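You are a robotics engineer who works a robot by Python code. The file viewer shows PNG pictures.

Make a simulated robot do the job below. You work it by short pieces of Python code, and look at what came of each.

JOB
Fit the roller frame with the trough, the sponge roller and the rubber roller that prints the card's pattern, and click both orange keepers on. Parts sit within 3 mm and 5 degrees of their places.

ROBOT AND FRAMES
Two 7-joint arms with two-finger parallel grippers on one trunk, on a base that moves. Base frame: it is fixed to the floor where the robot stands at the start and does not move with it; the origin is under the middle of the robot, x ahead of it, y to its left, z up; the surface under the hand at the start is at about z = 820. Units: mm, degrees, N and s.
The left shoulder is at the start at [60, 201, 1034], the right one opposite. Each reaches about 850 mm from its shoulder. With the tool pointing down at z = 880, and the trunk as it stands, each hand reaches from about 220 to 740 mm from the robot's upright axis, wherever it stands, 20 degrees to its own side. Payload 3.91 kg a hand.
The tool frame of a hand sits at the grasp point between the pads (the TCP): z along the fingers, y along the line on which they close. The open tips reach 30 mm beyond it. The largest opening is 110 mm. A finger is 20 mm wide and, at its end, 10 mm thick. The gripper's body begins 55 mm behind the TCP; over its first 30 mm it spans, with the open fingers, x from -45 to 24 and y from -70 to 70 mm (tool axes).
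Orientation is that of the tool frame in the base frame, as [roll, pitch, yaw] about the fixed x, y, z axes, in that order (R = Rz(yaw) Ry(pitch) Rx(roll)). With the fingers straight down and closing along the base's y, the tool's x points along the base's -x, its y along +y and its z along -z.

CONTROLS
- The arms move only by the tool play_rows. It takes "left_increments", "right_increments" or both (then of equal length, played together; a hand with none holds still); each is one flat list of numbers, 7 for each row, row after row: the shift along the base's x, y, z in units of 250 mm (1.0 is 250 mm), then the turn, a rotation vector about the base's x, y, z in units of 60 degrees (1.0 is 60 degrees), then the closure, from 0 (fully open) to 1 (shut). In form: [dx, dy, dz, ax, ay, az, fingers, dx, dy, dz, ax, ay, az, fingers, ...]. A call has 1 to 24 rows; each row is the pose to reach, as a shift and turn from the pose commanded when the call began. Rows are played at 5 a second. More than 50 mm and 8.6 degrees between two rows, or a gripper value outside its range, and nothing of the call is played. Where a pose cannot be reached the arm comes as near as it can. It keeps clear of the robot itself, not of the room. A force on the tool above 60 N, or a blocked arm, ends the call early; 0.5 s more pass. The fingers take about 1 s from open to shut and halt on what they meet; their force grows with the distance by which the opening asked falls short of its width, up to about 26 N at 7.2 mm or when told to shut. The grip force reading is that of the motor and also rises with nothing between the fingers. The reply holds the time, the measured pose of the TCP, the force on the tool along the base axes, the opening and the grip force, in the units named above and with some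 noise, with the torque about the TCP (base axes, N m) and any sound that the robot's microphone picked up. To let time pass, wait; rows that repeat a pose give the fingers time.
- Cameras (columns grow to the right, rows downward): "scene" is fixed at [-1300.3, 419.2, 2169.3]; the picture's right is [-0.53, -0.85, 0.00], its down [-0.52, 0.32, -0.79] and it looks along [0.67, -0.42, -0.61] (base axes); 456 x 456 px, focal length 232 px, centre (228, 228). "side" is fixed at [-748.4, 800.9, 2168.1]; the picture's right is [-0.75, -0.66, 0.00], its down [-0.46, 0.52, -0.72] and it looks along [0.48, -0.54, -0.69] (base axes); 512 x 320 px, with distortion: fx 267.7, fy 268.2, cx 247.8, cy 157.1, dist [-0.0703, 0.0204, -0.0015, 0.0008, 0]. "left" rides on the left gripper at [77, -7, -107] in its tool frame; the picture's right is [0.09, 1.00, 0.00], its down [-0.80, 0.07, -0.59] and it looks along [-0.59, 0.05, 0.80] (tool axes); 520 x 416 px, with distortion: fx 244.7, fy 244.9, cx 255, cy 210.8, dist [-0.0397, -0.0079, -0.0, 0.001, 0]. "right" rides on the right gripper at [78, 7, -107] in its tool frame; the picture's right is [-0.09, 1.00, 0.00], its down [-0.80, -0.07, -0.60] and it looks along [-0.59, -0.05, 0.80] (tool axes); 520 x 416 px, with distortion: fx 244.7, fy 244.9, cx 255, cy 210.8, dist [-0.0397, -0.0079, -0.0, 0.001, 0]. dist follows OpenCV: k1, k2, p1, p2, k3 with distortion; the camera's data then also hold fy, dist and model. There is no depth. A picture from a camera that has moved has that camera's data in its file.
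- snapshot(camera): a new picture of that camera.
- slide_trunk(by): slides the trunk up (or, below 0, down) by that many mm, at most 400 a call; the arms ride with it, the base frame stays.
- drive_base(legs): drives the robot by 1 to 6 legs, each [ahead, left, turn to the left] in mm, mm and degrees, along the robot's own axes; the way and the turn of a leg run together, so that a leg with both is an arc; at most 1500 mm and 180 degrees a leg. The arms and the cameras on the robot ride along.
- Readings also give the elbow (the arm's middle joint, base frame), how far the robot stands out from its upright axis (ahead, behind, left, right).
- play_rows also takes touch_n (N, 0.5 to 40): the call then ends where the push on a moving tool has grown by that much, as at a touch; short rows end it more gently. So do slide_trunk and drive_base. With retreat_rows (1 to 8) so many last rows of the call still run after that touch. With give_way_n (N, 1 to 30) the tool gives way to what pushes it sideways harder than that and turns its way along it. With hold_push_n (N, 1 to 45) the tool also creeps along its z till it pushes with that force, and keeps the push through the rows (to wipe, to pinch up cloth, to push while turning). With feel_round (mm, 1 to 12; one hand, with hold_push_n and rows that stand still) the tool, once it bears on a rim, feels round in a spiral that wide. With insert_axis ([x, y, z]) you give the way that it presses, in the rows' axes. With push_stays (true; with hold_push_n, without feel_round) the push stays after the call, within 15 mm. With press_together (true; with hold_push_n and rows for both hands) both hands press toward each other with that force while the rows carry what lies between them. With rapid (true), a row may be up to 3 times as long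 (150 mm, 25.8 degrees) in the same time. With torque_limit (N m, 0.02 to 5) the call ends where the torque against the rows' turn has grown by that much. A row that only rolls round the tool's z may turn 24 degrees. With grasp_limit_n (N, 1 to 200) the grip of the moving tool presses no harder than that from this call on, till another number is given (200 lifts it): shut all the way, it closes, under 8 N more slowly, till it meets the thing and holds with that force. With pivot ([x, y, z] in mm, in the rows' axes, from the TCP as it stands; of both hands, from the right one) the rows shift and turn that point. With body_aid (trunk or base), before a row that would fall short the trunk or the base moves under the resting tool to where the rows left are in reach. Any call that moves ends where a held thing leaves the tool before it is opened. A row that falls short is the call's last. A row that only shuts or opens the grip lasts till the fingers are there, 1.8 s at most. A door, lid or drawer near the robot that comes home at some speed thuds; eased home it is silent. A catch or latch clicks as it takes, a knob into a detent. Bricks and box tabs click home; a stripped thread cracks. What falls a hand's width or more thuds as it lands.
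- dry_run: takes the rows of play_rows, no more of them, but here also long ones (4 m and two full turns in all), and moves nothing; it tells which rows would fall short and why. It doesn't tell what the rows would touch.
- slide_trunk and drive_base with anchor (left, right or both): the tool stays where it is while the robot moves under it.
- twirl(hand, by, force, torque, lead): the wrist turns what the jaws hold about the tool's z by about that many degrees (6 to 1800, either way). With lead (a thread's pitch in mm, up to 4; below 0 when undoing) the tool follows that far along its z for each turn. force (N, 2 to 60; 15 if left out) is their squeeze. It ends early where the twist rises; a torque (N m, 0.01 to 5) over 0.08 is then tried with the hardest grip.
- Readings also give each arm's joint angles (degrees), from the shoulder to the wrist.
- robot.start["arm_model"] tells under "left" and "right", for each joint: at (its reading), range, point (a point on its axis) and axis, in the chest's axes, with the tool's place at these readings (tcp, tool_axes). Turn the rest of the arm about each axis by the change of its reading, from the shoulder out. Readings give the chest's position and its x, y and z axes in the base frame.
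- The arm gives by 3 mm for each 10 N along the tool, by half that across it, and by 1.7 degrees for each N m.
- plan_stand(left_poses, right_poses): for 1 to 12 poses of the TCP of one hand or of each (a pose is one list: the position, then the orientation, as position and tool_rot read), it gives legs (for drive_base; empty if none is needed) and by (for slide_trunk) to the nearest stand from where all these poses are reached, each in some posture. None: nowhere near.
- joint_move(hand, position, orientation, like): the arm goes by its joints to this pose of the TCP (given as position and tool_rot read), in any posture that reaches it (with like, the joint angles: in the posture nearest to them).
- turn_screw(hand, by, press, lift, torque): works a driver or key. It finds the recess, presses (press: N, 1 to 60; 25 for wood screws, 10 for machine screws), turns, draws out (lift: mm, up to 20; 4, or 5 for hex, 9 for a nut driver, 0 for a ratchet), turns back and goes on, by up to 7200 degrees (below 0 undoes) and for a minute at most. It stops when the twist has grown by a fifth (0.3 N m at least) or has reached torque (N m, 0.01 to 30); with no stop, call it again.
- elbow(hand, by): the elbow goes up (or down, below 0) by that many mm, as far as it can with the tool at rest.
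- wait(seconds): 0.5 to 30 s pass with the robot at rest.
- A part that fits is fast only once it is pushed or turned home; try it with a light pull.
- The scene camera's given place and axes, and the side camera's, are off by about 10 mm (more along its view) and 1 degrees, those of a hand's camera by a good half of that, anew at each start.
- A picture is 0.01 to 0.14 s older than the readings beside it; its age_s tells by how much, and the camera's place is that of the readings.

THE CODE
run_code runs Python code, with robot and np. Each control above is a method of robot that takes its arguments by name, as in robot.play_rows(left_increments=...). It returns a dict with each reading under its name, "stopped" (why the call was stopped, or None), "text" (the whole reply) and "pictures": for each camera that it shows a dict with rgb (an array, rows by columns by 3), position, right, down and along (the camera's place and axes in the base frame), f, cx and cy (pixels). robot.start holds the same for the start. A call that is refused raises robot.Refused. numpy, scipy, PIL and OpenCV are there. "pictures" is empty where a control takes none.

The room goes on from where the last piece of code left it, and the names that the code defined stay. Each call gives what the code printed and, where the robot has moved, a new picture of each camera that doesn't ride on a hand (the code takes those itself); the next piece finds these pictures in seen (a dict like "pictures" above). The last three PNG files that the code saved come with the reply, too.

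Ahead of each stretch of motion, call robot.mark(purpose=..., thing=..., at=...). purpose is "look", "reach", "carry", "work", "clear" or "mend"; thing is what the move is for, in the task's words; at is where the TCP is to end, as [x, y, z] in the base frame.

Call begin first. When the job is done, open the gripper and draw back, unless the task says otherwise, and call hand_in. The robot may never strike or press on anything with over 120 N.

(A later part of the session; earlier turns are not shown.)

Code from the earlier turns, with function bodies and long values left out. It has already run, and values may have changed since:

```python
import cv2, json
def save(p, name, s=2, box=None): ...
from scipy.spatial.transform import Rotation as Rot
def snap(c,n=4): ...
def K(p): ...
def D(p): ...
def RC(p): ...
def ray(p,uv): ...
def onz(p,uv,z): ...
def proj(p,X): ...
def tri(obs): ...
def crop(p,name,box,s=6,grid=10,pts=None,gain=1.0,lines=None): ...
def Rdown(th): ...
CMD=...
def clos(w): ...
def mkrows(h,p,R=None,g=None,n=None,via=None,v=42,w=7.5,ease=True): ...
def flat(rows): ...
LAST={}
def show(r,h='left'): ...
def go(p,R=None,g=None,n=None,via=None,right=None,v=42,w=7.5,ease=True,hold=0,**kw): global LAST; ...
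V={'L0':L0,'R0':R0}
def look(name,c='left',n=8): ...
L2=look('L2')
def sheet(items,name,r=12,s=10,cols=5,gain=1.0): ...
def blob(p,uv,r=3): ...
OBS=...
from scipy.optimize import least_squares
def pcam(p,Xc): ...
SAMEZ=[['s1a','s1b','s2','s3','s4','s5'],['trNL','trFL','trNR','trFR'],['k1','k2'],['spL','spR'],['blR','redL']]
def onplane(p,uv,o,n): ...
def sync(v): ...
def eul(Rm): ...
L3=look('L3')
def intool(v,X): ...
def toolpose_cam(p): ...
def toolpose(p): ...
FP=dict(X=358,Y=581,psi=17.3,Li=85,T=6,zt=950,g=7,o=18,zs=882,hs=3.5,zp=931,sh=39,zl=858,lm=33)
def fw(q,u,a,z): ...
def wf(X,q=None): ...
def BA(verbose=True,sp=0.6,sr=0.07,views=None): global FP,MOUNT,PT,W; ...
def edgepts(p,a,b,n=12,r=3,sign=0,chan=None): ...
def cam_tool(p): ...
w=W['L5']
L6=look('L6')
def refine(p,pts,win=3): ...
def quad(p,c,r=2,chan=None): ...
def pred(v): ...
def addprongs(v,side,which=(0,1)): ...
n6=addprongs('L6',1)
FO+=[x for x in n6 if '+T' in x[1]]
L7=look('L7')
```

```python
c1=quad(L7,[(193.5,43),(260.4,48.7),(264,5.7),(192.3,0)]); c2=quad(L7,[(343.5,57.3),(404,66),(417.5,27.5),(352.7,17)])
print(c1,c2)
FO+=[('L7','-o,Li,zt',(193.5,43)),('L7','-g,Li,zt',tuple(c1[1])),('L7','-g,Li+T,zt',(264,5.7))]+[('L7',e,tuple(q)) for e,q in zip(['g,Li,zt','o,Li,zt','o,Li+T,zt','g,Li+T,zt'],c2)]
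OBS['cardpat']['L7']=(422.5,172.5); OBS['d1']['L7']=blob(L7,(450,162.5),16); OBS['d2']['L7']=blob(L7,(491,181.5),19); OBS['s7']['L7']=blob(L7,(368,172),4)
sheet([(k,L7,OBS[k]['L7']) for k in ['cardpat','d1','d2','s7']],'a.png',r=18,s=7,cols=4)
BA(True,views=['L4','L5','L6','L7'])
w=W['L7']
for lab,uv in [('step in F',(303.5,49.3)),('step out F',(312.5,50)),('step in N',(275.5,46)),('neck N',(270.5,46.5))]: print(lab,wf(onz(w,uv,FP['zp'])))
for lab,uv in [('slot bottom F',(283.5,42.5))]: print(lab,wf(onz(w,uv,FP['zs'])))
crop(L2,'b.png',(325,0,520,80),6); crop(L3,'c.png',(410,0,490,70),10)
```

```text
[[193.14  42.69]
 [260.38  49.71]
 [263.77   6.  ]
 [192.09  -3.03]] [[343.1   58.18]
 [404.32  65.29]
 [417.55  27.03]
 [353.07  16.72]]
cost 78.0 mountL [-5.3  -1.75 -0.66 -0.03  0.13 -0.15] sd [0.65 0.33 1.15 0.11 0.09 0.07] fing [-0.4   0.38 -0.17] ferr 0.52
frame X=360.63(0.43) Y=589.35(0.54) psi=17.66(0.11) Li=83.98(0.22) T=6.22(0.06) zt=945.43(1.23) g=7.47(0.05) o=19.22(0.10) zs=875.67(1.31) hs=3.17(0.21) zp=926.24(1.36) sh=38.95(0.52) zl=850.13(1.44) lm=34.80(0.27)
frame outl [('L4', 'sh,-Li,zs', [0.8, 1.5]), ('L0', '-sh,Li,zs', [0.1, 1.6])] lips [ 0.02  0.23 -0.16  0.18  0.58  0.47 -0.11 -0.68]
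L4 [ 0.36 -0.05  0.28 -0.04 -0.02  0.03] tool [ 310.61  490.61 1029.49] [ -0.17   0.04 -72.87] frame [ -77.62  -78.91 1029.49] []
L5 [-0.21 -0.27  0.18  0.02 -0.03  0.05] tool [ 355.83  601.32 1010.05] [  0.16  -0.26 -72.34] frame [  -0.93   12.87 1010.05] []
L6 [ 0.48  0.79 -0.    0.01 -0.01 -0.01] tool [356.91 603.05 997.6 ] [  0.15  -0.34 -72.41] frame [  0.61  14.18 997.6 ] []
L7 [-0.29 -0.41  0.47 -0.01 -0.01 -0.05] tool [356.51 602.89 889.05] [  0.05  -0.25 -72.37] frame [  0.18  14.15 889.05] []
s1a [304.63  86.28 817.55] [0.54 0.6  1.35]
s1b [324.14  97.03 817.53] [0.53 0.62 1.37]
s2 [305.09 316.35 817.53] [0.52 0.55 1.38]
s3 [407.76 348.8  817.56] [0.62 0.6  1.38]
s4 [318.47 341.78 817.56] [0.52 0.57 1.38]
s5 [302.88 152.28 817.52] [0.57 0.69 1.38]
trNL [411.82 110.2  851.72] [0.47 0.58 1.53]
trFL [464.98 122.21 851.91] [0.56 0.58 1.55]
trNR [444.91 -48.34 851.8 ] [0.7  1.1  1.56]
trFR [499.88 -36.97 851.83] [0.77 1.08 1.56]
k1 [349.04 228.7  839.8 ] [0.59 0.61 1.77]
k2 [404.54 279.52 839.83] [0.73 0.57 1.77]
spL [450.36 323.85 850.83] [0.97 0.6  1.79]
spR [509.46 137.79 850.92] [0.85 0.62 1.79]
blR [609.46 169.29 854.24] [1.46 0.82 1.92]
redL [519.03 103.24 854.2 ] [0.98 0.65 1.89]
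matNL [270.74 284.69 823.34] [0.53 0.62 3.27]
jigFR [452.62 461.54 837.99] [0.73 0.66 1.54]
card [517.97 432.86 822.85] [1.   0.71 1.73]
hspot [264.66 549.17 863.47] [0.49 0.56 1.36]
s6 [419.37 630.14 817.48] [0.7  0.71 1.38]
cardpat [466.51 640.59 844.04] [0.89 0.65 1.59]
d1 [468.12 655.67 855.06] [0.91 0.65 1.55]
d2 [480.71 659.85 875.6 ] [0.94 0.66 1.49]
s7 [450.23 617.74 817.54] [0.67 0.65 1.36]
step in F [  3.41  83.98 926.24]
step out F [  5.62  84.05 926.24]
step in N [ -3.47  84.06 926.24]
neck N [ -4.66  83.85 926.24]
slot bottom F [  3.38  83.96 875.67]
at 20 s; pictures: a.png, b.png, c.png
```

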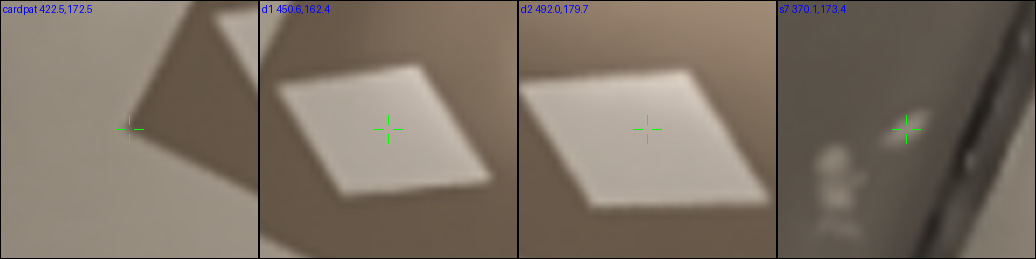

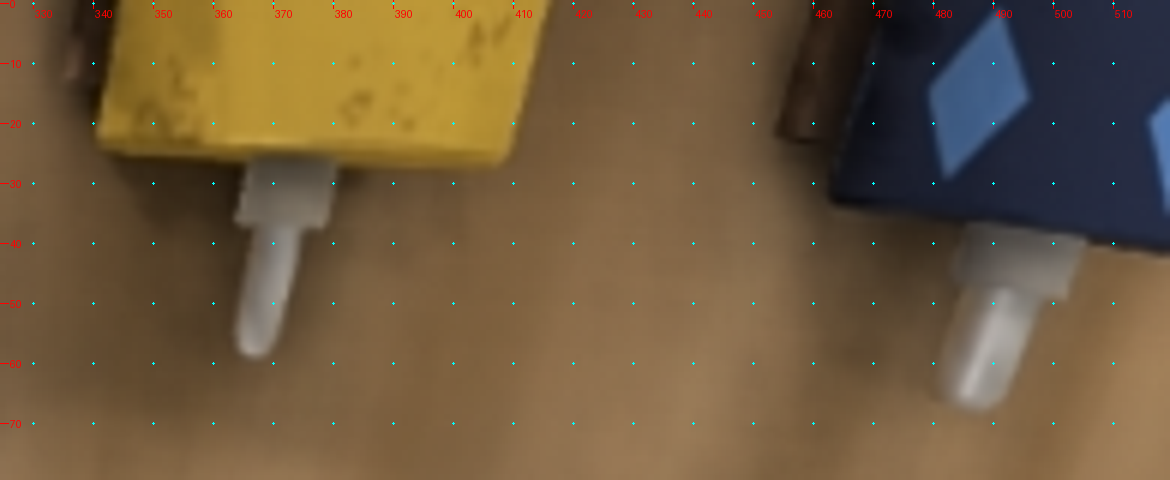

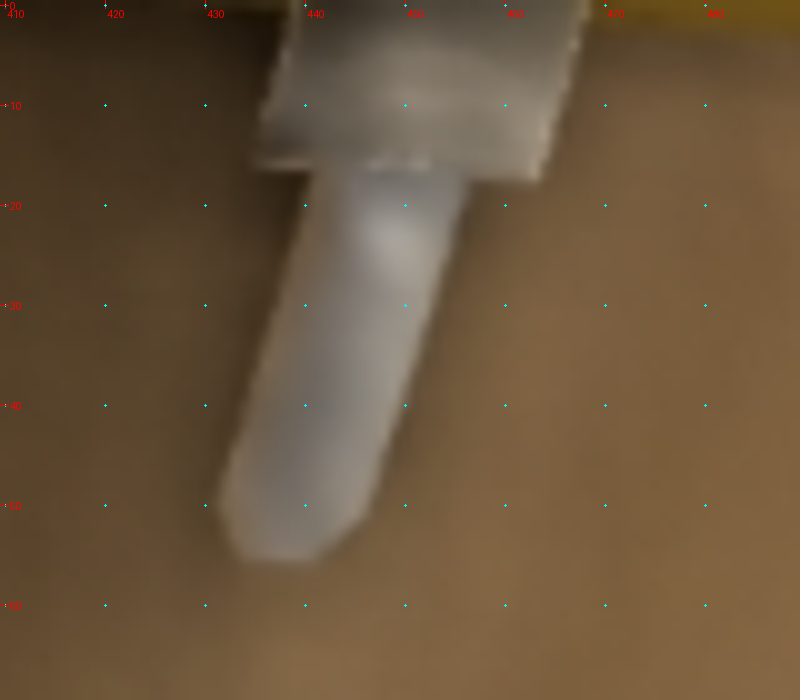

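```python
def seq(steps,**kw):
    # several path pieces in one call
    global LAST
    c0=dict(CMD['left']); allrows=[]
    for s in steps:
        c=dict(CMD['left']); rows,end=mkrows('left',**s)
        for q in rows:
            p=c['p']+250*np.array(q[:3]); R=Rot.from_rotvec(60*np.array(q[3:6]),degrees=True)*c['R']
            allrows.append(list((p-c0['p'])/250)+list((R*c0['R'].inv()).as_rotvec(degrees=True)/60)+[q[6]])
        CMD['left']=end
    try: r=robot.play_rows(left_increments=flat(allrows),**kw)
    except Exception: CMD['left']=c0; raise
    LAST=r
    if r['stopped']: CMD['left']=dict(p=np.array(r['left_position'],float),R=Rot.from_euler('xyz',r['left_tool_rot'],degrees=True),g=end['g'])
    show(r); return r
sync('L7'); CMD['left']['R']=Rdown(-72.3)
robot.mark(purpose='clear',thing='trough',at=[float(x) for x in fw(FP,0,8,995)])
r=seq([dict(p=CMD['left']['p'],g=clos(72),n=1,ease=False),dict(p=fw(FP,0,8,995),via=[fw(FP,0,14,960)],n=5)])
L8=look('L8'); save(L8,'a.png')
```

```text
sync shift [-0.59 -0.21 -1.05]
t 22.6 stopped None | pos [359.6, 597.4, 995.4] rot [180.0, 0.3, 107.7] F [0.1, -0.3, 0.3] T [0.01, 0.03, 0.03] w 72.5 gf 0.1 j [36.7, 21.5, -14.4, 72.9, -7.9, 70.9, -120.2]
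   left joints allow a turn about the tool's z of [60.0, -330.0]
L8 [ 328.5  668.7 1100.9] [0. 0. 0.]
at 23 s; pictures: scene, side, a.png
```

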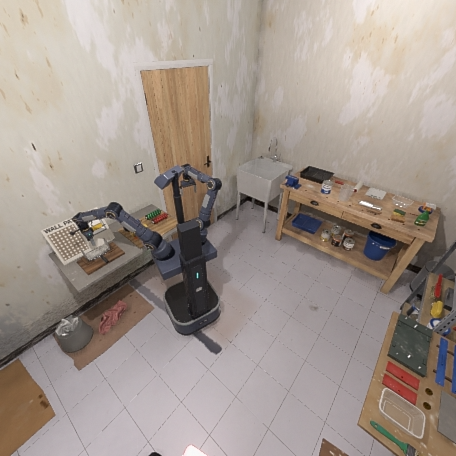

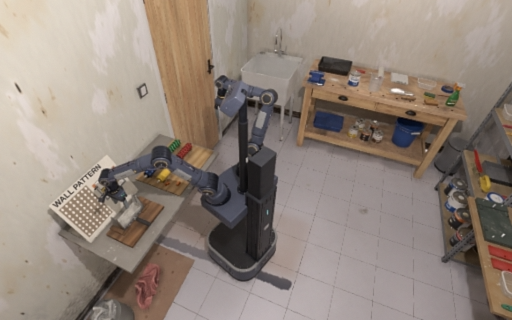

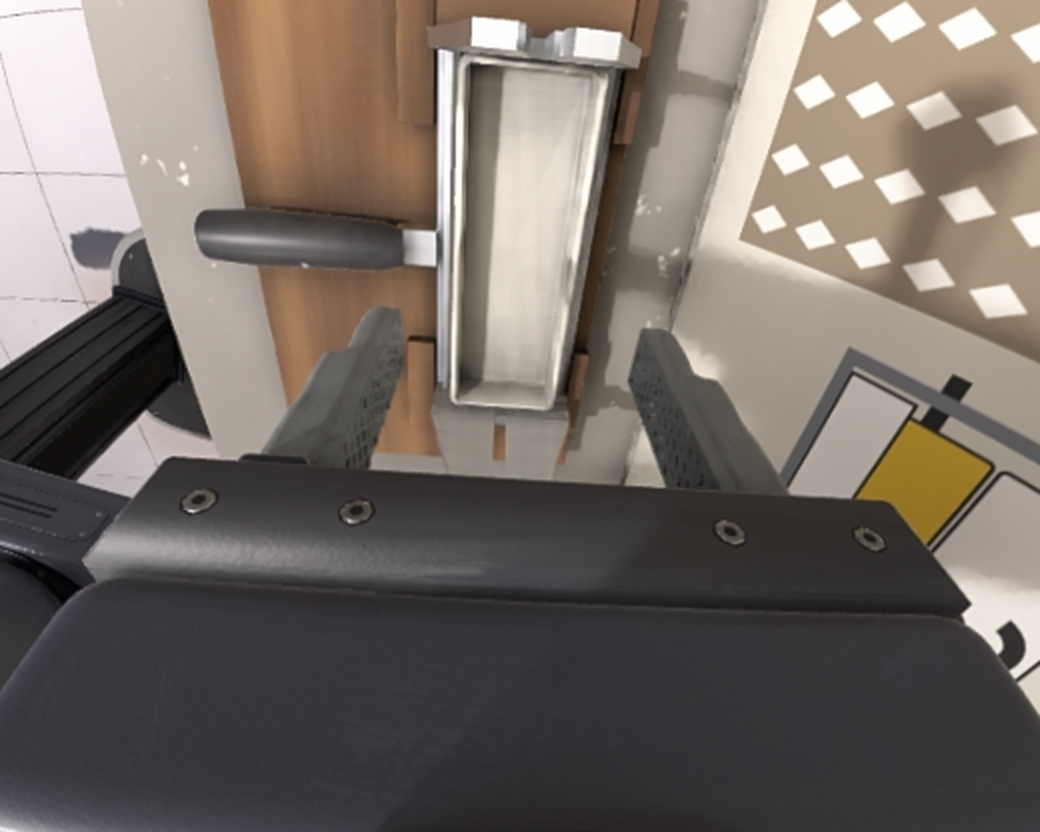

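```python
sc=(PT['spL']+PT['spR'])/2; sa=PT['spL']-PT['spR']; sa[2]=0; sa/=np.linalg.norm(sa)
robot.mark(purpose='reach',thing='sponge roller',at=[float(x) for x in sc+sa*13+[0,0,25]])
tgt=sc+sa*30; tgt[2]=975
r=go(tgt,via=[[410,430,1015]])
L9=look('L9'); save(L9,'a.png'); crop(L9,'b.png',(60,40,220,170),8,gain=1.3); crop(L8,'c.png',(200,160,310,245),10)
```

```text
t 26.0 stopped None | pos [471.5, 259.9, 975.6] rot [180.0, 0.2, 107.7] F [0.8, 0.4, -0.4] T [0.03, 0.04, 0.04] w 72.5 gf 0.0 j [-1.6, 23.8, -2.9, 95.0, -21.2, 62.3, -63.4]
   left joints allow a turn about the tool's z of [120.0, -300.0]
L9 [ 441.1  330.1 1079.9] [0. 0. 0.]
at 26 s; pictures: scene, side, a.png, b.png, c.png
```

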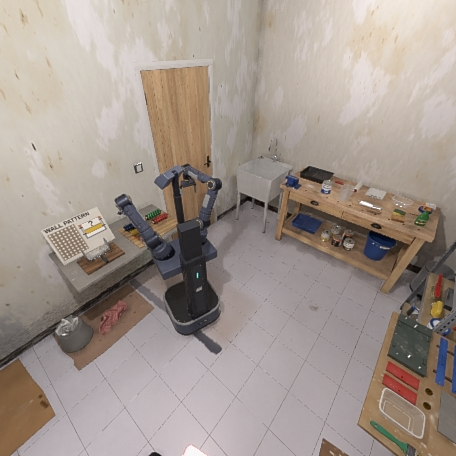

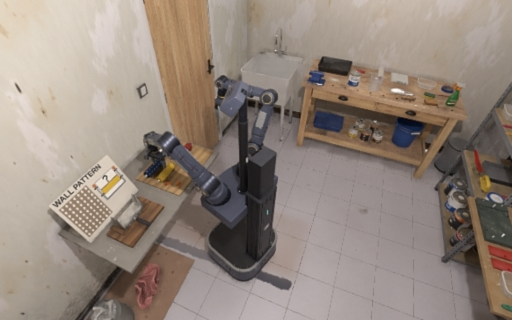

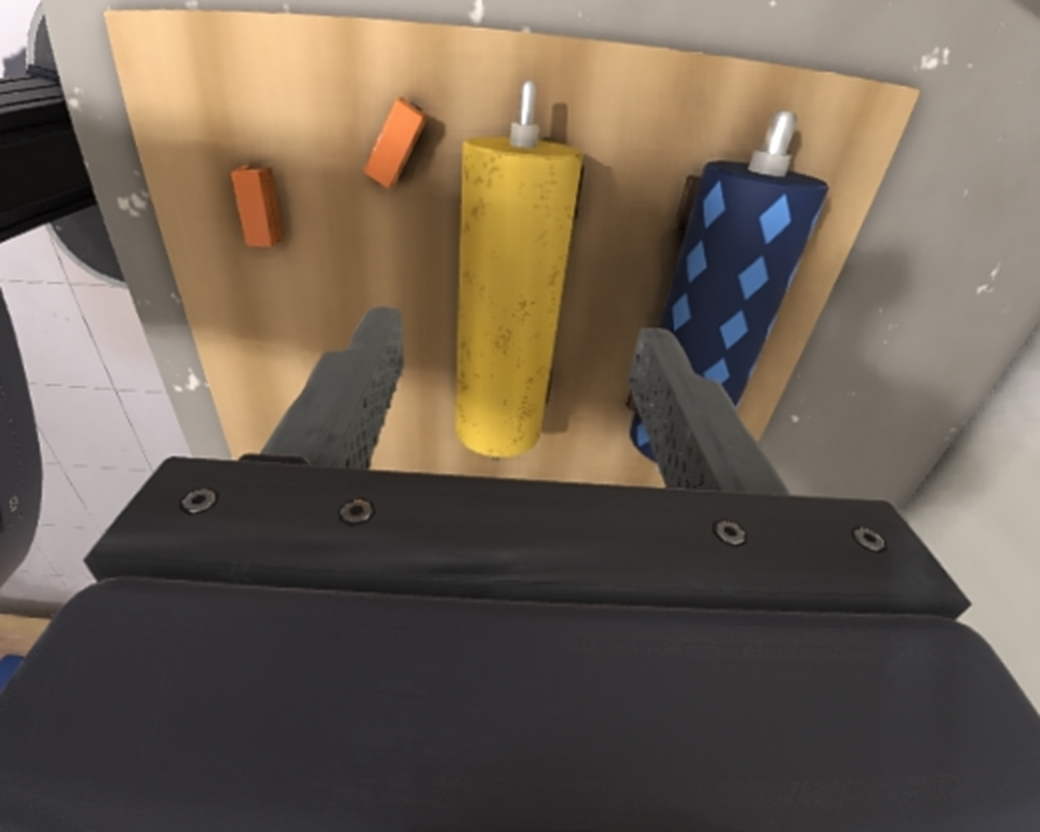

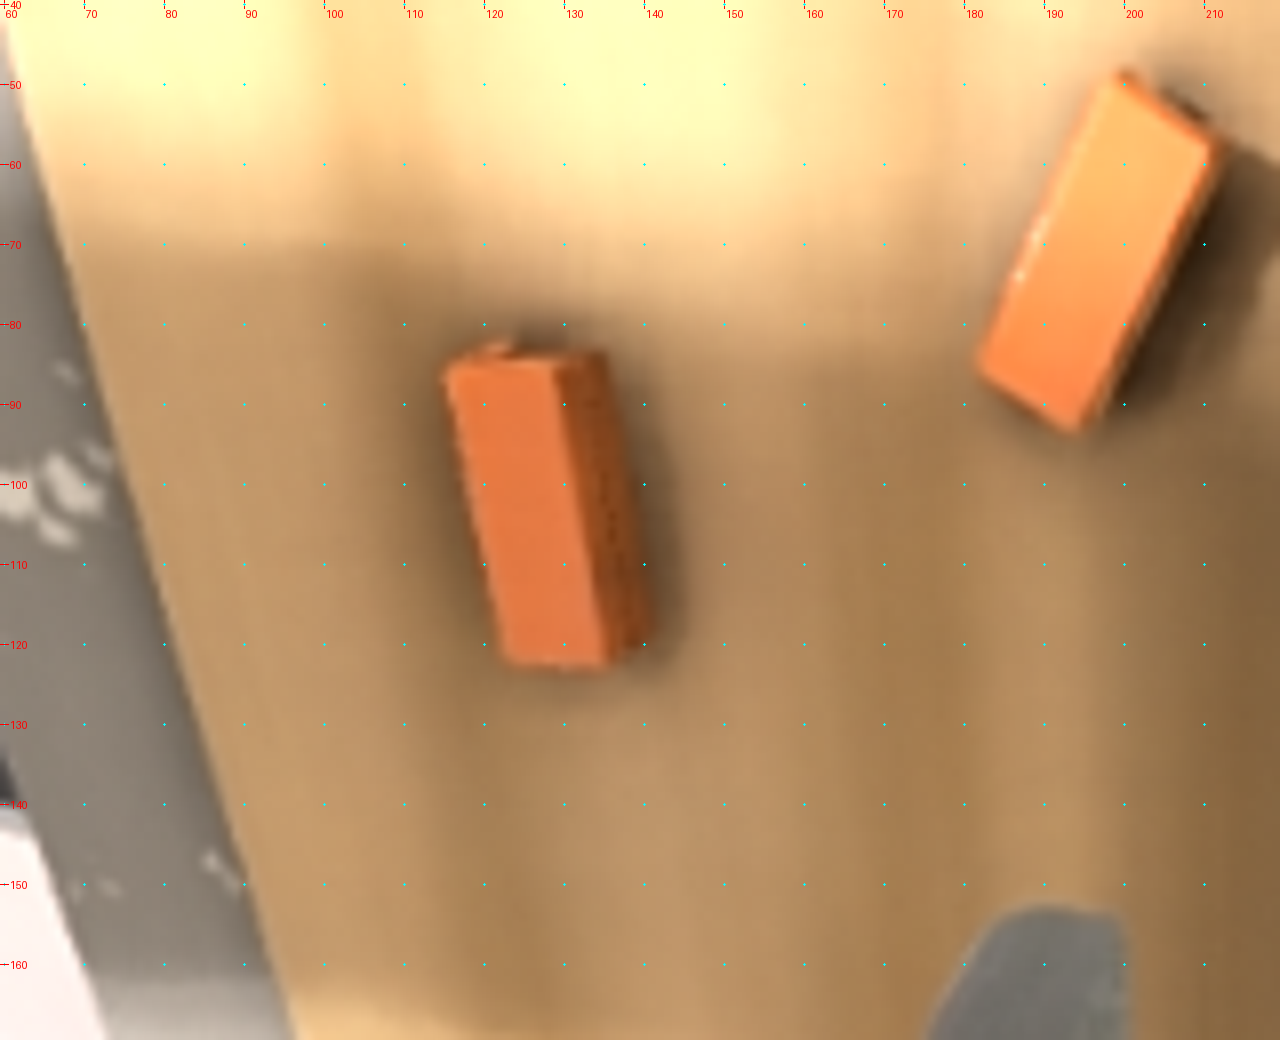

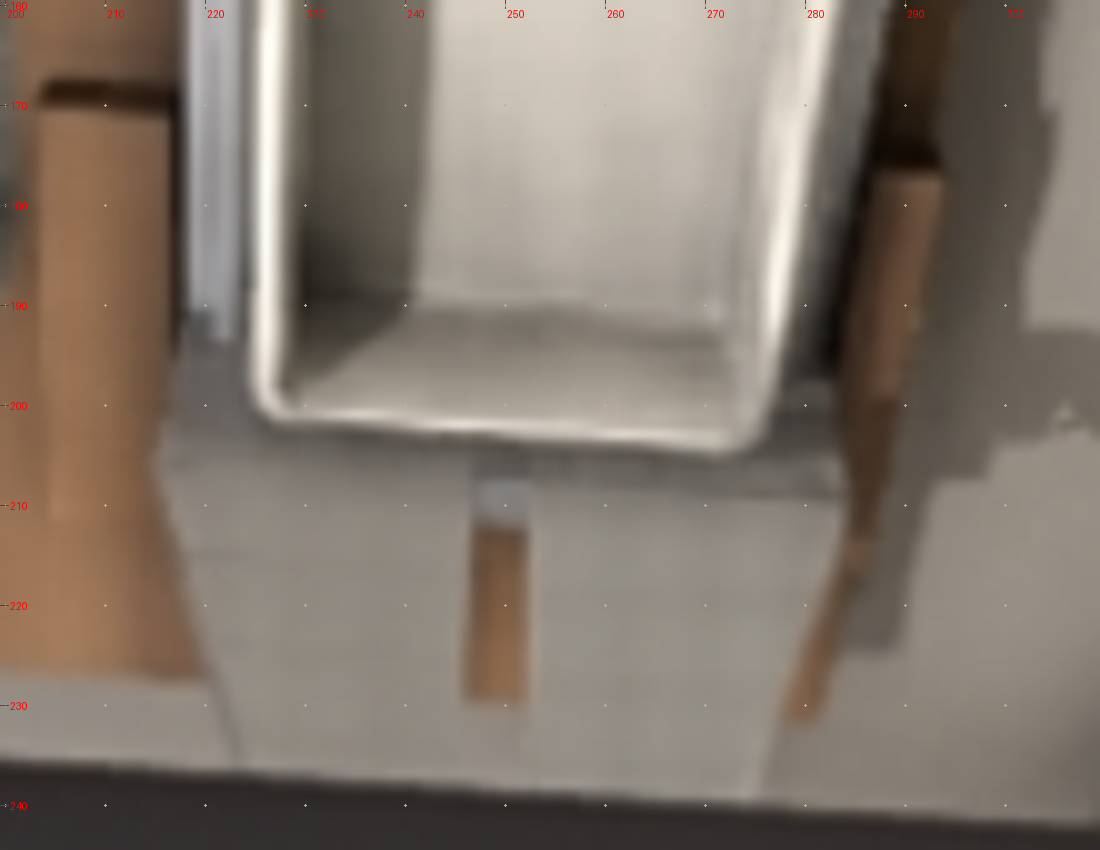

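```python
n8=addprongs('L8',1); FO+=n8+[('L8','-hs,-Li,zs',(246.8,207.3)),('L8','hs,-Li,zs',(252.7,207.8)),('L8','-hs,-Li-T,zs',(246.6,211.7)),('L8','hs,-Li-T,zs',(252.5,212.2)),('L7','hs,Li,zp',(303.5,49.3)),('L7','-hs,Li,zp',(275.5,46)),('L7','hs,Li,zs',(283.5,42.5))]
it=[]
for v,ks in [('L8',[('d1',10),('d2',12),('s7',2),('hspot',2)]),('L9',[('s1a',2),('s3',3),('k1',0),('k2',0),('spL',0),('matNL',0)])]:
    for k,rr in ks:
        uv=proj(pred(v),PT[k])[0]
        if rr: uv=blob(V[v],uv,rr)
        OBS[k][v]=tuple(uv)
OBS['k1']['L9']=(125.7,104.2);OBS['k2']['L9']=(196.2,71.7);OBS['spL']['L9']=(264.3,40.7);OBS['matNL']['L9']=(52.7,4.3)
OBS['blL']={'L9':(393.7,56.5),'L0':(237.5,236),'R0':(417,172.5)}; SAMEZ[-1].append('blL')
OBS['matFL']={'L9':(459.7,45),'L1':(417.5,214)}; SAMEZ.append(['matNL','matFL'])
sheet([(k+v,V[v],uv) for k in OBS for v,uv in OBS[k].items() if v in('L8','L9') or k=='matFL']+[('p',L8,x[2]) for x in n8],'a.png',cols=7,r=8)
BA(True,views=['L8','L9'])
crop(L9,'b.png',(220,30,430,130),6)
```

```text
cost 121.1 mountL [-5.41 -1.81 -0.67 -0.06  0.1  -0.16] sd [0.55 0.28 1.12 0.08 0.08 0.06] fing [-0.4   0.37 -0.17] ferr 0.51
frame X=360.66(0.39) Y=589.36(0.50) psi=17.61(0.09) Li=83.96(0.20) T=6.21(0.05) zt=945.43(1.18) g=7.46(0.04) o=19.20(0.09) zs=875.67(1.23) hs=3.41(0.06) zp=926.05(1.25) sh=38.97(0.51) zl=850.13(1.38) lm=34.81(0.27)
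frame outl [('L4', 'sh,-Li,zs', [0.7, 1.6]), ('L0', '-sh,Li,zs', [0.1, 1.6]), ('L0', '-hs,-Li-T,zs', [-0.1, -0.8]), ('L8', 'g,Li,zt', [0.4, -3.9]), ('L8', 'o,Li,zt', [-0.4, 2.6])] lips [-0.02  0.22 -0.1   0.16  0.52  0.5  -0.09 -0.69]
L8 [-0.39  0.01  0.36  0.02 -0.04  0.04] tool [358.73 597.24 995.16] [  0.03  -0.26 -72.26] frame [  0.54   8.1  995.16] []
L9 [-0.    0.    0.15  0.03 -0.02  0.02] tool [471.31 259.18 974.53] [  0.01  -0.18 -72.32] frame [   5.56 -348.18  974.53] []
s1a [304.5   86.23 817.37] [0.5  0.58 1.28]
s1b [324.04  97.01 817.29] [0.5 0.6 1.3]
s2 [305.03 316.37 817.29] [0.48 0.54 1.31]
s3 [408.29 349.15 817.17] [0.52 0.52 1.3 ]
s4 [318.41 341.8  817.32] [0.49 0.55 1.31]
s5 [302.82 152.23 817.27] [0.54 0.67 1.31]
trNL [411.73 110.19 851.56] [0.44 0.56 1.42]
trFL [464.94 122.22 851.75] [0.52 0.55 1.43]
trNR [444.86 -48.35 851.64] [0.67 1.06 1.44]
trFR [499.83 -36.97 851.68] [0.74 1.05 1.45]
k1 [348.78 228.71 840.49] [0.45 0.53 1.38]
k2 [404.1  279.63 840.5 ] [0.48 0.5  1.39]
spL [449.66 323.5  851.45] [0.56 0.5  1.52]
spR [509.06 137.73 851.46] [0.72 0.59 1.54]
blR [609.64 169.4  853.87] [1.26 0.76 1.7 ]
redL [519.15 103.23 853.85] [0.85 0.61 1.67]
matNL [270.83 285.02 825.58] [0.53 0.51 1.51]
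jigFR [452.62 461.56 837.74] [0.71 0.64 1.46]
card [517.95 432.87 822.54] [0.94 0.68 1.62]
hspot [264.73 549.22 863.31] [0.45 0.53 1.27]
s6 [419.5  630.29 817.23] [0.67 0.67 1.31]
cardpat [466.44 640.64 844.17] [0.86 0.6  1.52]
d1 [467.58 655.72 855.56] [0.85 0.6  1.48]
d2 [480.51 659.77 875.84] [0.84 0.61 1.41]
s7 [450.46 617.84 817.3 ] [0.6  0.6  1.29]
blL [549.97 355.23 853.81] [0.91 0.59 1.69]
matFL [613.86 393.13 825.71] [1.18 0.73 1.56]
at 26 s; pictures: a.png, b.png
```

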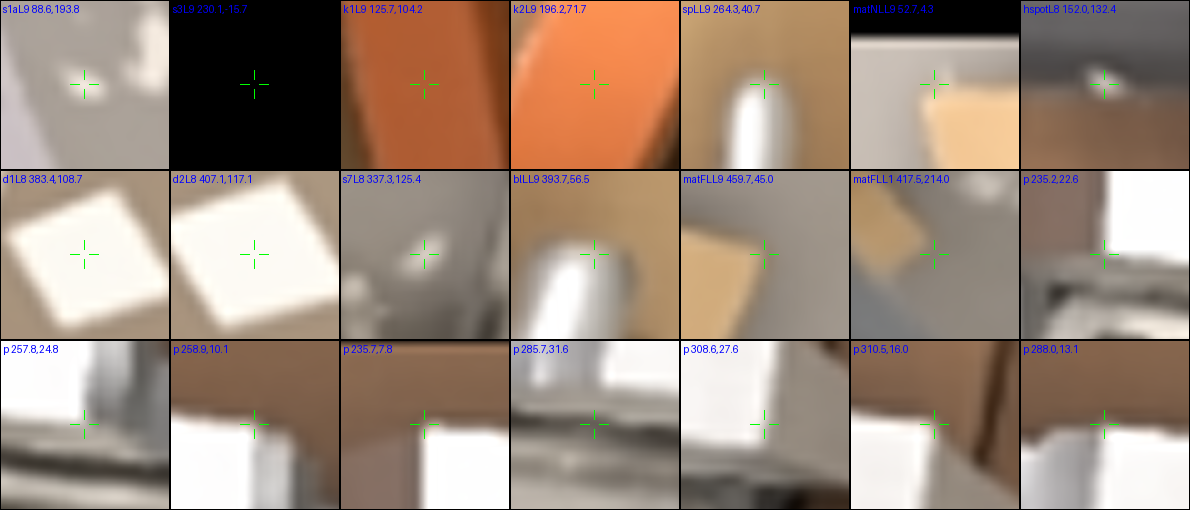

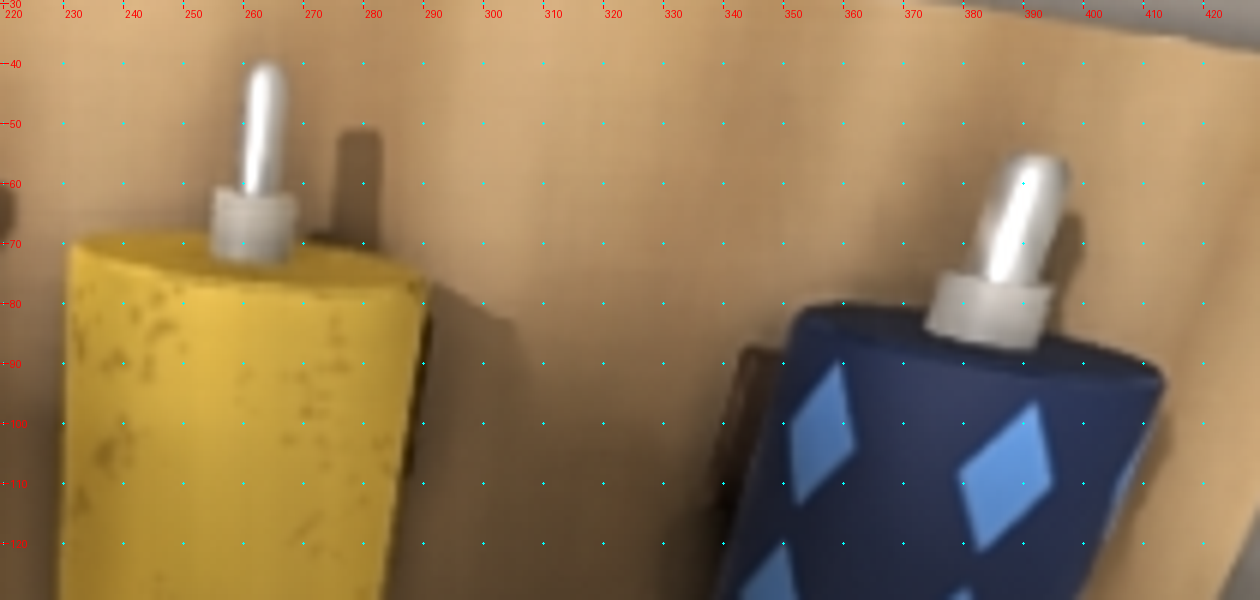

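```python
del OBS['s3']['L9']; FO=[f for f in FO if not(f[0]=='L8' and f[1] in('g,Li,zt','o,Li,zt'))]
OBS['matNL']['L9']=(51.3,4.9); OBS['matFL']={'L9':(459.5,44.2),'L1':(417,212.7)}; OBS['spL']['L9']=(263.8,40.2); OBS['blL']['L9']=(392.7,55.7)
BA(False,views=['L9'])
def cylfit(edges,c0,ang0,r0):
    O=[];Dd=[]
    for v,a,b,ch in edges:
        for e in edgepts(V[v],a,b,8,2.5,chan=ch): O.append(W[v]['position']);Dd.append(ray(W[v],e))
    O=np.array(O);Dd=np.array(Dd)
    def f(x):
        an=np.radians(x[2]); ax=np.array([-np.sin(an),np.cos(an),0]); la=np.array([np.cos(an),np.sin(an),0]); c=np.array(c0)+la*x[0]+[0,0,x[1]]
        n=np.cross(Dd,ax); n/=np.linalg.norm(n,axis=1)[:,None]; return np.abs(((O-c)*n).sum(1))-x[3]
    s=least_squares(f,[0,0,ang0,r0],loss='soft_l1',f_scale=.3); x=s.x; an=np.radians(x[2])
    c=np.array(c0)+np.array([np.cos(an),np.sin(an),0])*x[0]+[0,0,x[1]]
    print('cyl',c,'ang',x[2],'r',x[3],'res',s.fun.reshape(-1,8).mean(1),s.fun.reshape(-1,8).std(1)); return c,x[2],x[3]
Y=(0,1,-1.3);B=(1,0.5,-0.8)
sc=(PT['spL']+PT['spR'])/2; bc=(PT['blL']+PT['blR'])/2; print(sc,bc)
SC=cylfit([('L9',(230.3,80),(228,208),Y),('L9',(285.5,115),(276.5,180),Y),('L1',(260,203),(296,171),Y),('L1',(278,236),(338,188),Y),('L2',(344,2),(341,20),Y),('L2',(415.5,2),(410,22),Y),('L0',(156,218.5),(205,209),Y)],sc,17.7,24)
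BC=cylfit([('L9',(341,118),(331,162),B),('L9',(399,131),(372,195),B),('L2',(466,22),(463.5,31),B),('L1',(315,238),(345,213),B)],bc,17.7,27)
def along(C,v,uv):
    an=np.radians(C[1]); X=onz(W[v],uv,C[0][2])-C[0]; return np.array([X@[np.cos(an),np.sin(an),0],X@[-np.sin(an),np.cos(an),0]])
for lab,v,uv in [('collarL','L9',(255,60.7)),('collarL','L9',(269,62)),('tipL','L9',(263.8,39.7)),('endL','L9',(230.8,70.3)),('endL','L9',(291,76.5)),('collarR','L3',(435,16.3)),('collarR','L3',(463.5,17.7)),('collarR','L2',(363.7,36.7)),('collarR','L2',(379,37.5)),('tipR','L3',(437.5,55.5)),('endR','L2',(340.5,24)),('endR','L2',(409,26.5))]: print('sp',lab,v,along(SC,v,uv))
for lab,v,uv in [('collarL','L9',(376.3,75)),('collarL','L9',(395.2,77)),('tipL','L9',(393,55)),('collarR','L2',(483,46.3)),('collarR','L2',(502.3,49.3)),('tipR','L2',(486.5,67.7))]: print('bl',lab,v,along(BC,v,uv))
```

```text
cost 88.1 mountL [-5.16 -1.87 -0.88 -0.02  0.1  -0.18] sd [0.55 0.28 1.13 0.08 0.08 0.06] fing [-0.38  0.46 -0.16] ferr 0.5
frame X=360.60(0.39) Y=589.45(0.50) psi=17.60(0.09) Li=83.98(0.20) T=6.22(0.05) zt=945.69(1.19) g=7.46(0.05) o=19.19(0.09) zs=875.98(1.24) hs=3.41(0.06) zp=926.34(1.26) sh=38.96(0.51) zl=850.47(1.38) lm=34.81(0.27)
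frame outl [('L4', 'sh,-Li,zs', [0.7, 1.6]), ('L0', '-sh,Li,zs', [0.1, 1.6]), ('L0', '-hs,-Li-T,zs', [-0.1, -0.8])] lips [-0.02  0.22 -0.09  0.13  0.5   0.51 -0.08 -0.7 ]
L9 [ 0.4   0.11 -0.07  0.   -0.02 -0.03] tool [471.71 259.29 974.31] [  0.    -0.2  -72.37] frame [   6.07 -348.3   974.31] []
[479.28 230.79 851.83] [579.22 262.37 854.4 ]
cyl [479.16 230.75 850.57] ang 17.607049884074854 r 25.34946792137458 res [ 0.08  0.06 -0.37  0.18 -0.28  0.1  -0.03] [0.35 0.59 0.96 0.98 0.66 0.33 0.71]
cyl [579.45 262.45 852.49] ang 17.703661692000246 r 25.591863460210085 res [ 0.15 -0.02  0.06  0.02] [0.95 0.21 0.41 0.55]
sp collarL L9 [-5.78 82.68]
sp collarL L9 [ 5.75 82.71]
sp tipL L9 [-0.13 97.85]
sp endL L9 [-25.31  74.02]
sp endL L9 [25.53 73.6 ]
sp collarR L3 [ -5.35 -83.67]
sp collarR L3 [  8.01 -83.17]
sp collarR L2 [ -5.59 -83.17]
sp collarR L2 [  6.88 -83.19]
sp tipR L3 [  1.22 -98.64]
sp endR L2 [-25.7  -75.44]
sp endR L2 [ 28.96 -74.52]
bl collarL L9 [-8.3  82.23]
bl collarL L9 [ 8.49 82.53]
bl tipL L9 [ 0.32 98.15]
bl collarR L2 [ -8.77 -83.01]
bl collarR L2 [ 10.48 -83.23]
bl tipR L2 [  2.27 -98.75]
at 26 s; pictures: none, as the robot has not moved
```

```python
sync('L9')
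def axv(an): an=np.radians(an); return np.array([-np.sin(an),np.cos(an),0])
tgt=SC[0]+axv(17.65)*13.5+[0.2,0,0]; tgt[2]=874.5
r=go(tgt,Rdown(-72.3),g=clos(66),via=[tgt+[0,0,45]],n=6)
L10=look('L10'); save(L10,'a.png'); print(tgt,toolpose(L10)[0]); crop(L10,'b.png',(10,10,220,160),6,gain=1.2)
```

```text
sync shift [ 0.88 -0.12 -0.69]
t 27.8 stopped None | pos [475.2, 244.0, 876.7] rot [-179.9, 0.1, 107.7] F [-0.2, 0.2, 0.1] T [0.02, 0.01, -0.02] w 66.1 gf 0.1 j [0.1, 34.5, -4.5, 99.8, -24.0, 47.0, -59.5]
   left joints allow a turn about the tool's z of [130.0, -300.0]
L10 [444.5 317.  982.2] [0. 0. 0.]
[475.27 243.61 874.5 ] [474.78 244.76 876.  ]
at 28 s; pictures: scene, side, a.png, b.png
```

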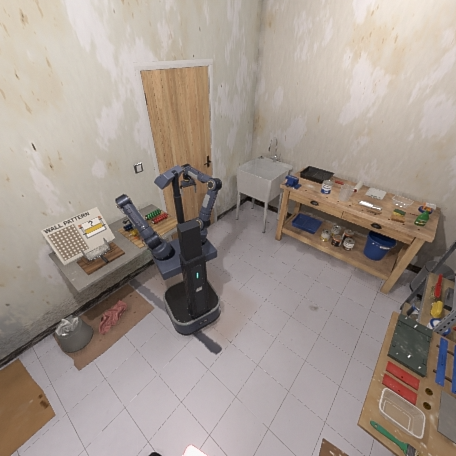

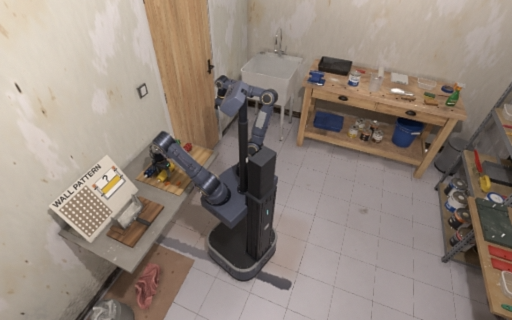

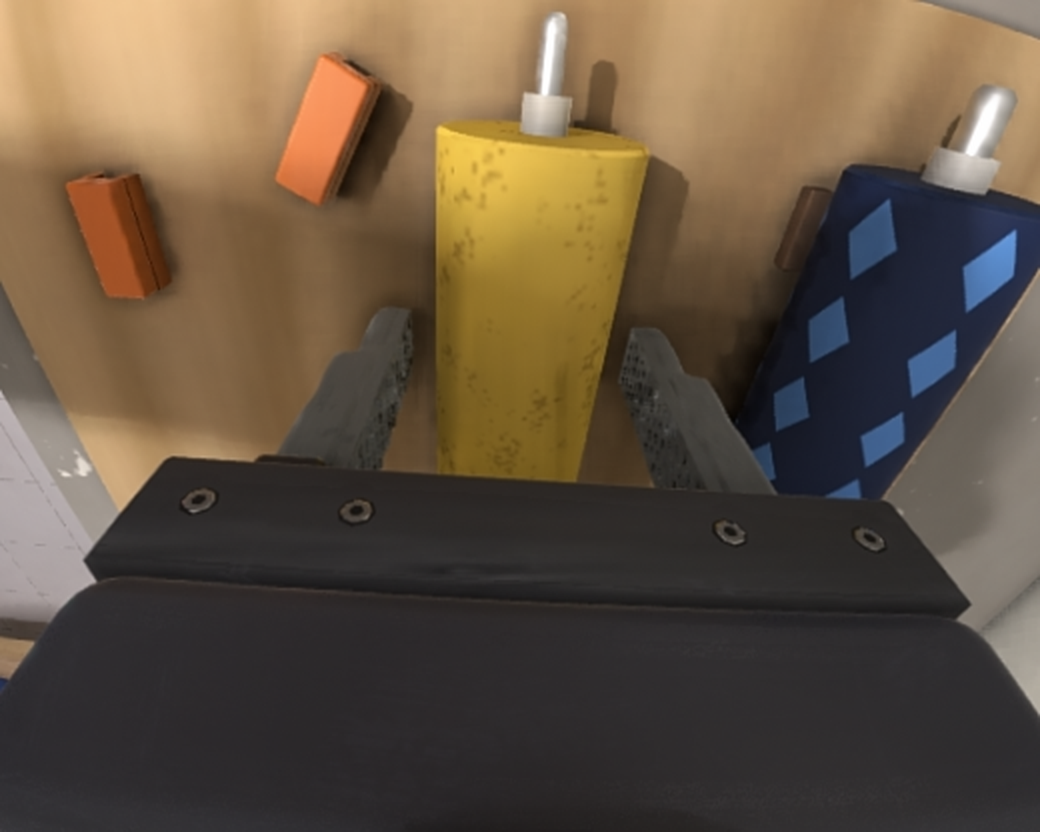

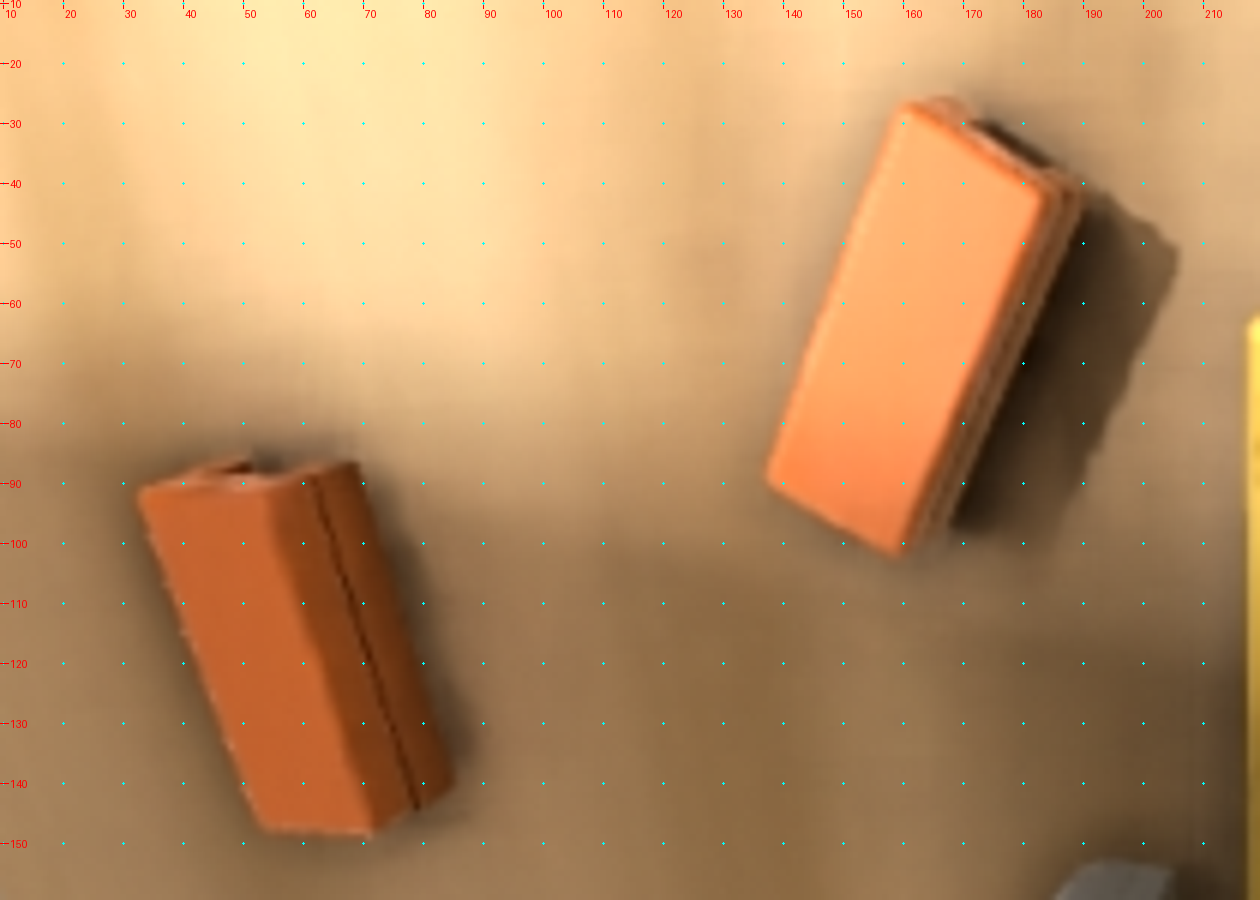

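```python
KC={'k1a':{'L10':(32.3,91),'L9':(115,85.5),'L1':(241.5,103.3)},'k1b':{'L10':(54,90.5),'L9':(128.7,85)},'k1c':{'L10':(71.5,149),'L9':(135.5,123.3),'L1':(232,133.7)},'k1d':{'L10':(53,147.8),'L9':(122.5,122.7),'L1':(222.7,125.7)},
'k2a':{'L10':(159.7,25.8),'L9':(198.3,48.7),'L1':(311,127.7)},'k2b':{'L10':(184.5,41.5),'L9':(211.5,57.7),'L1':(312.7,138.7)},'k2c':{'L10':(159,103),'L9':(194.2,94.3),'L1':(285,147.3)},'k2d':{'L10':(136.5,89.8),'L9':(181,85.7),'L1':(282,136.5)}}
OBS.update(KC); SAMEZ[2]+=list(KC)
OBS['spL']['L10']=(278.7,6.7); OBS['blL']['L10']=(500,44); OBS['s1a']['L10']=blob(L10,(32.5,237.5),2)
BA(True,views=['L9','L10'])
SC=cylfit([('L9',(230.3,80),(228,208),Y),('L9',(285.5,115),(276.5,180),Y),('L1',(260,203),(296,171),Y),('L1',(278,236),(338,188),Y),('L0',(156,218.5),(205,209),Y),('L10',(218,70),(219,230),Y),('L10',(322,90),(290,232),Y)],sc,17.7,24)
BC=cylfit([('L9',(341,118),(331,162),B),('L9',(399,131),(372,195),B),('L2',(466,22),(463.5,31),B),('L1',(315,238),(345,213),B),('L10',(400,139),(381,182),B),('L10',(510,154),(445,241),B)],bc,17.7,27)
for a in(-83,0,83): print(intool('L10',SC[0]+axv(SC[1])*a))
crop(L10,'a.png',(235,0,315,80),10)
```

```text
cost 101.3 mountL [-5.11 -1.85 -0.94 -0.01  0.1  -0.17] sd [0.54 0.28 1.12 0.07 0.07 0.06] fing [-0.37  0.49 -0.16] ferr 0.5
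frame X=360.60(0.39) Y=589.46(0.50) psi=17.60(0.09) Li=83.99(0.20) T=6.22(0.05) zt=945.75(1.18) g=7.46(0.05) o=19.19(0.09) zs=876.03(1.23) hs=3.41(0.06) zp=926.39(1.25) sh=38.97(0.51) zl=850.53(1.37) lm=34.82(0.27)
frame outl [('L4', 'sh,-Li,zs', [0.7, 1.6]), ('L0', '-sh,Li,zs', [0.1, 1.6]), ('L0', '-hs,-Li-T,zs', [-0.1, -0.8])] lips [-0.03  0.22 -0.08  0.13  0.48  0.49 -0.06 -0.69]
L9 [ 0.27  0.06 -0.05  0.01 -0.02 -0.03] tool [471.58 259.24 974.34] [  0.01  -0.2  -72.38] frame [   5.94 -348.32  974.34] []
L10 [ 0.04  0.29 -0.19 -0.01  0.01 -0.02] tool [474.82 245.05 875.81] [ -0.14  -0.1  -72.31] frame [   4.74 -362.82  875.81] []
s1a [304.59  86.42 817.96] [0.47 0.57 1.26]
s1b [324.05  97.15 817.96] [0.49 0.6  1.28]
s2 [304.95 316.34 817.97] [0.47 0.53 1.29]
s3 [407.58 348.8  818.  ] [0.58 0.58 1.29]
s4 [318.32 341.76 818.  ] [0.48 0.54 1.29]
s5 [302.78 152.33 817.95] [0.53 0.67 1.29]
trNL [411.67 110.35 852.27] [0.43 0.55 1.39]
trFL [464.75 122.34 852.47] [0.51 0.55 1.4 ]
trNR [444.71 -47.99 852.37] [0.66 1.05 1.41]
trFR [499.61 -36.64 852.4 ] [0.73 1.03 1.42]
k1 [348.88 228.85 840.98] [0.44 0.51 1.27]
k2 [404.25 279.76 841.01] [0.45 0.49 1.27]
spL [449.82 323.84 851.76] [0.47 0.47 1.46]
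spR [508.99 137.85 851.81] [0.68 0.58 1.48]
blR [609.19 169.4  854.63] [1.12 0.74 1.55]
redL [518.83 103.38 854.6 ] [0.76 0.61 1.53]
matNL [270.65 284.86 826.47] [0.51 0.5  1.45]
jigFR [452.5  461.6  838.35] [0.7  0.64 1.45]
card [517.81 432.9  823.25] [0.94 0.68 1.62]
hspot [264.67 549.28 863.57] [0.45 0.53 1.28]
s6 [419.35 630.22 817.91] [0.66 0.68 1.29]
cardpat [466.42 640.67 844.53] [0.86 0.61 1.52]
d1 [467.55 655.75 855.91] [0.85 0.61 1.48]
d2 [480.48 659.81 876.21] [0.84 0.61 1.41]
s7 [450.29 617.88 817.96] [0.6  0.6  1.27]
blL [549.02 355.23 854.59] [0.83 0.56 1.52]
matFL [612.84 393.19 826.47] [1.08 0.69 1.5 ]
k1a [337.9  242.32 841.01] [0.44 0.5  1.26]
k1b [350.26 247.08 841.01] [0.48 0.52 1.28]
k1c [360.22 214.13 841.41] [0.45 0.56 1.28]
k1d [347.99 209.99 841.  ] [0.44 0.54 1.27]
k2a [401.11 297.36 841.17] [0.43 0.47 1.28]
k2b [413.75 295.17 841.2 ] [0.42 0.47 1.28]
k2c [407.4  261.47 841.14] [0.42 0.49 1.28]
k2d [394.47 263.89 840.98] [0.41 0.48 1.28]
cyl [479.04 230.71 850.73] ang 17.44872901268735 r 25.377857155237116 res [ 0.08 -0.03 -0.43  0.15  0.01 -0.03 -0.  ] [0.36 0.57 0.96 0.96 0.71 0.31 0.35]
cyl [578.69 262.21 853.79] ang 17.5807275383046 r 25.57251967466187 res [ 0.02 -0.1   0.04  0.26  0.07  0.08] [0.96 0.22 0.41 0.54 0.45 0.13]
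[-97.9   -0.62  25.25]
[-14.9   -0.28  25.1 ]
[68.1   0.07 24.96]
at 28 s; pictures: a.png
```

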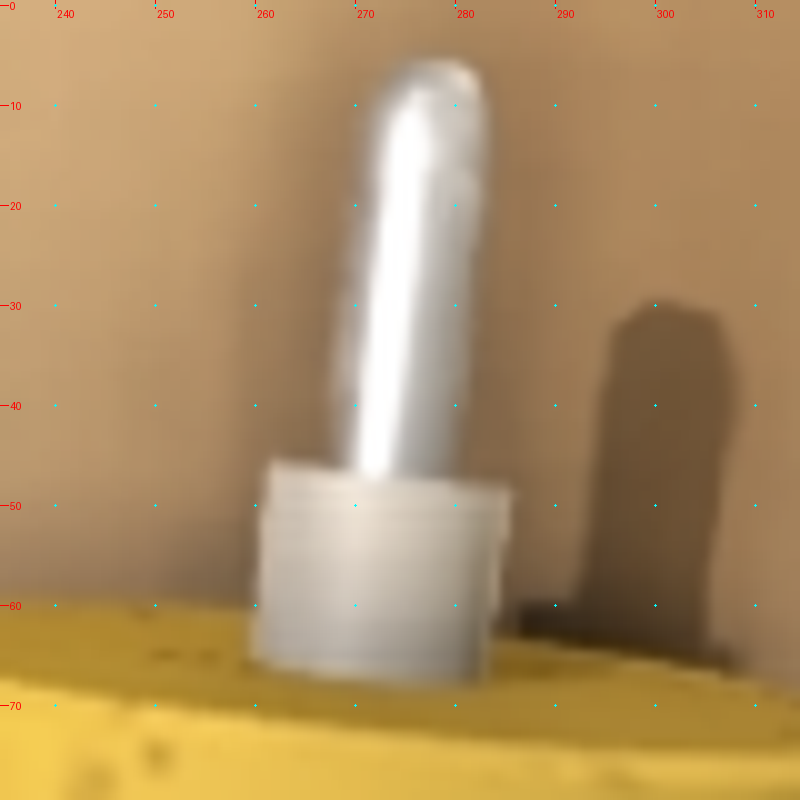

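```python
sync('L10')
r=seq([dict(p=CMD['left']['p']+[0,0,-1],n=1,ease=False),dict(p=CMD['left']['p']+[0,0,-1],g=1.0,n=1,ease=False)],grasp_limit_n=20)
L10b=look('L10b'); del V['L10b']; save(L10b,'a.png')
```

```text
sync shift [-0.45  1.44  1.31]
t 29.2 stopped None | pos [475.6, 244.2, 875.6] rot [-179.9, 0.2, 107.6] F [-0.4, -1.0, -0.4] T [0.03, 0.01, 0.02] w 48.4 gf 18.0 j [0.1, 34.6, -4.4, 99.9, -24.0, 46.8, -59.5]
   left joints allow a turn about the tool's z of [130.0, -300.0]
L10b [444.6 316.4 979.1] [0. 0. 0.]
at 29 s; pictures: scene, side, a.png
```

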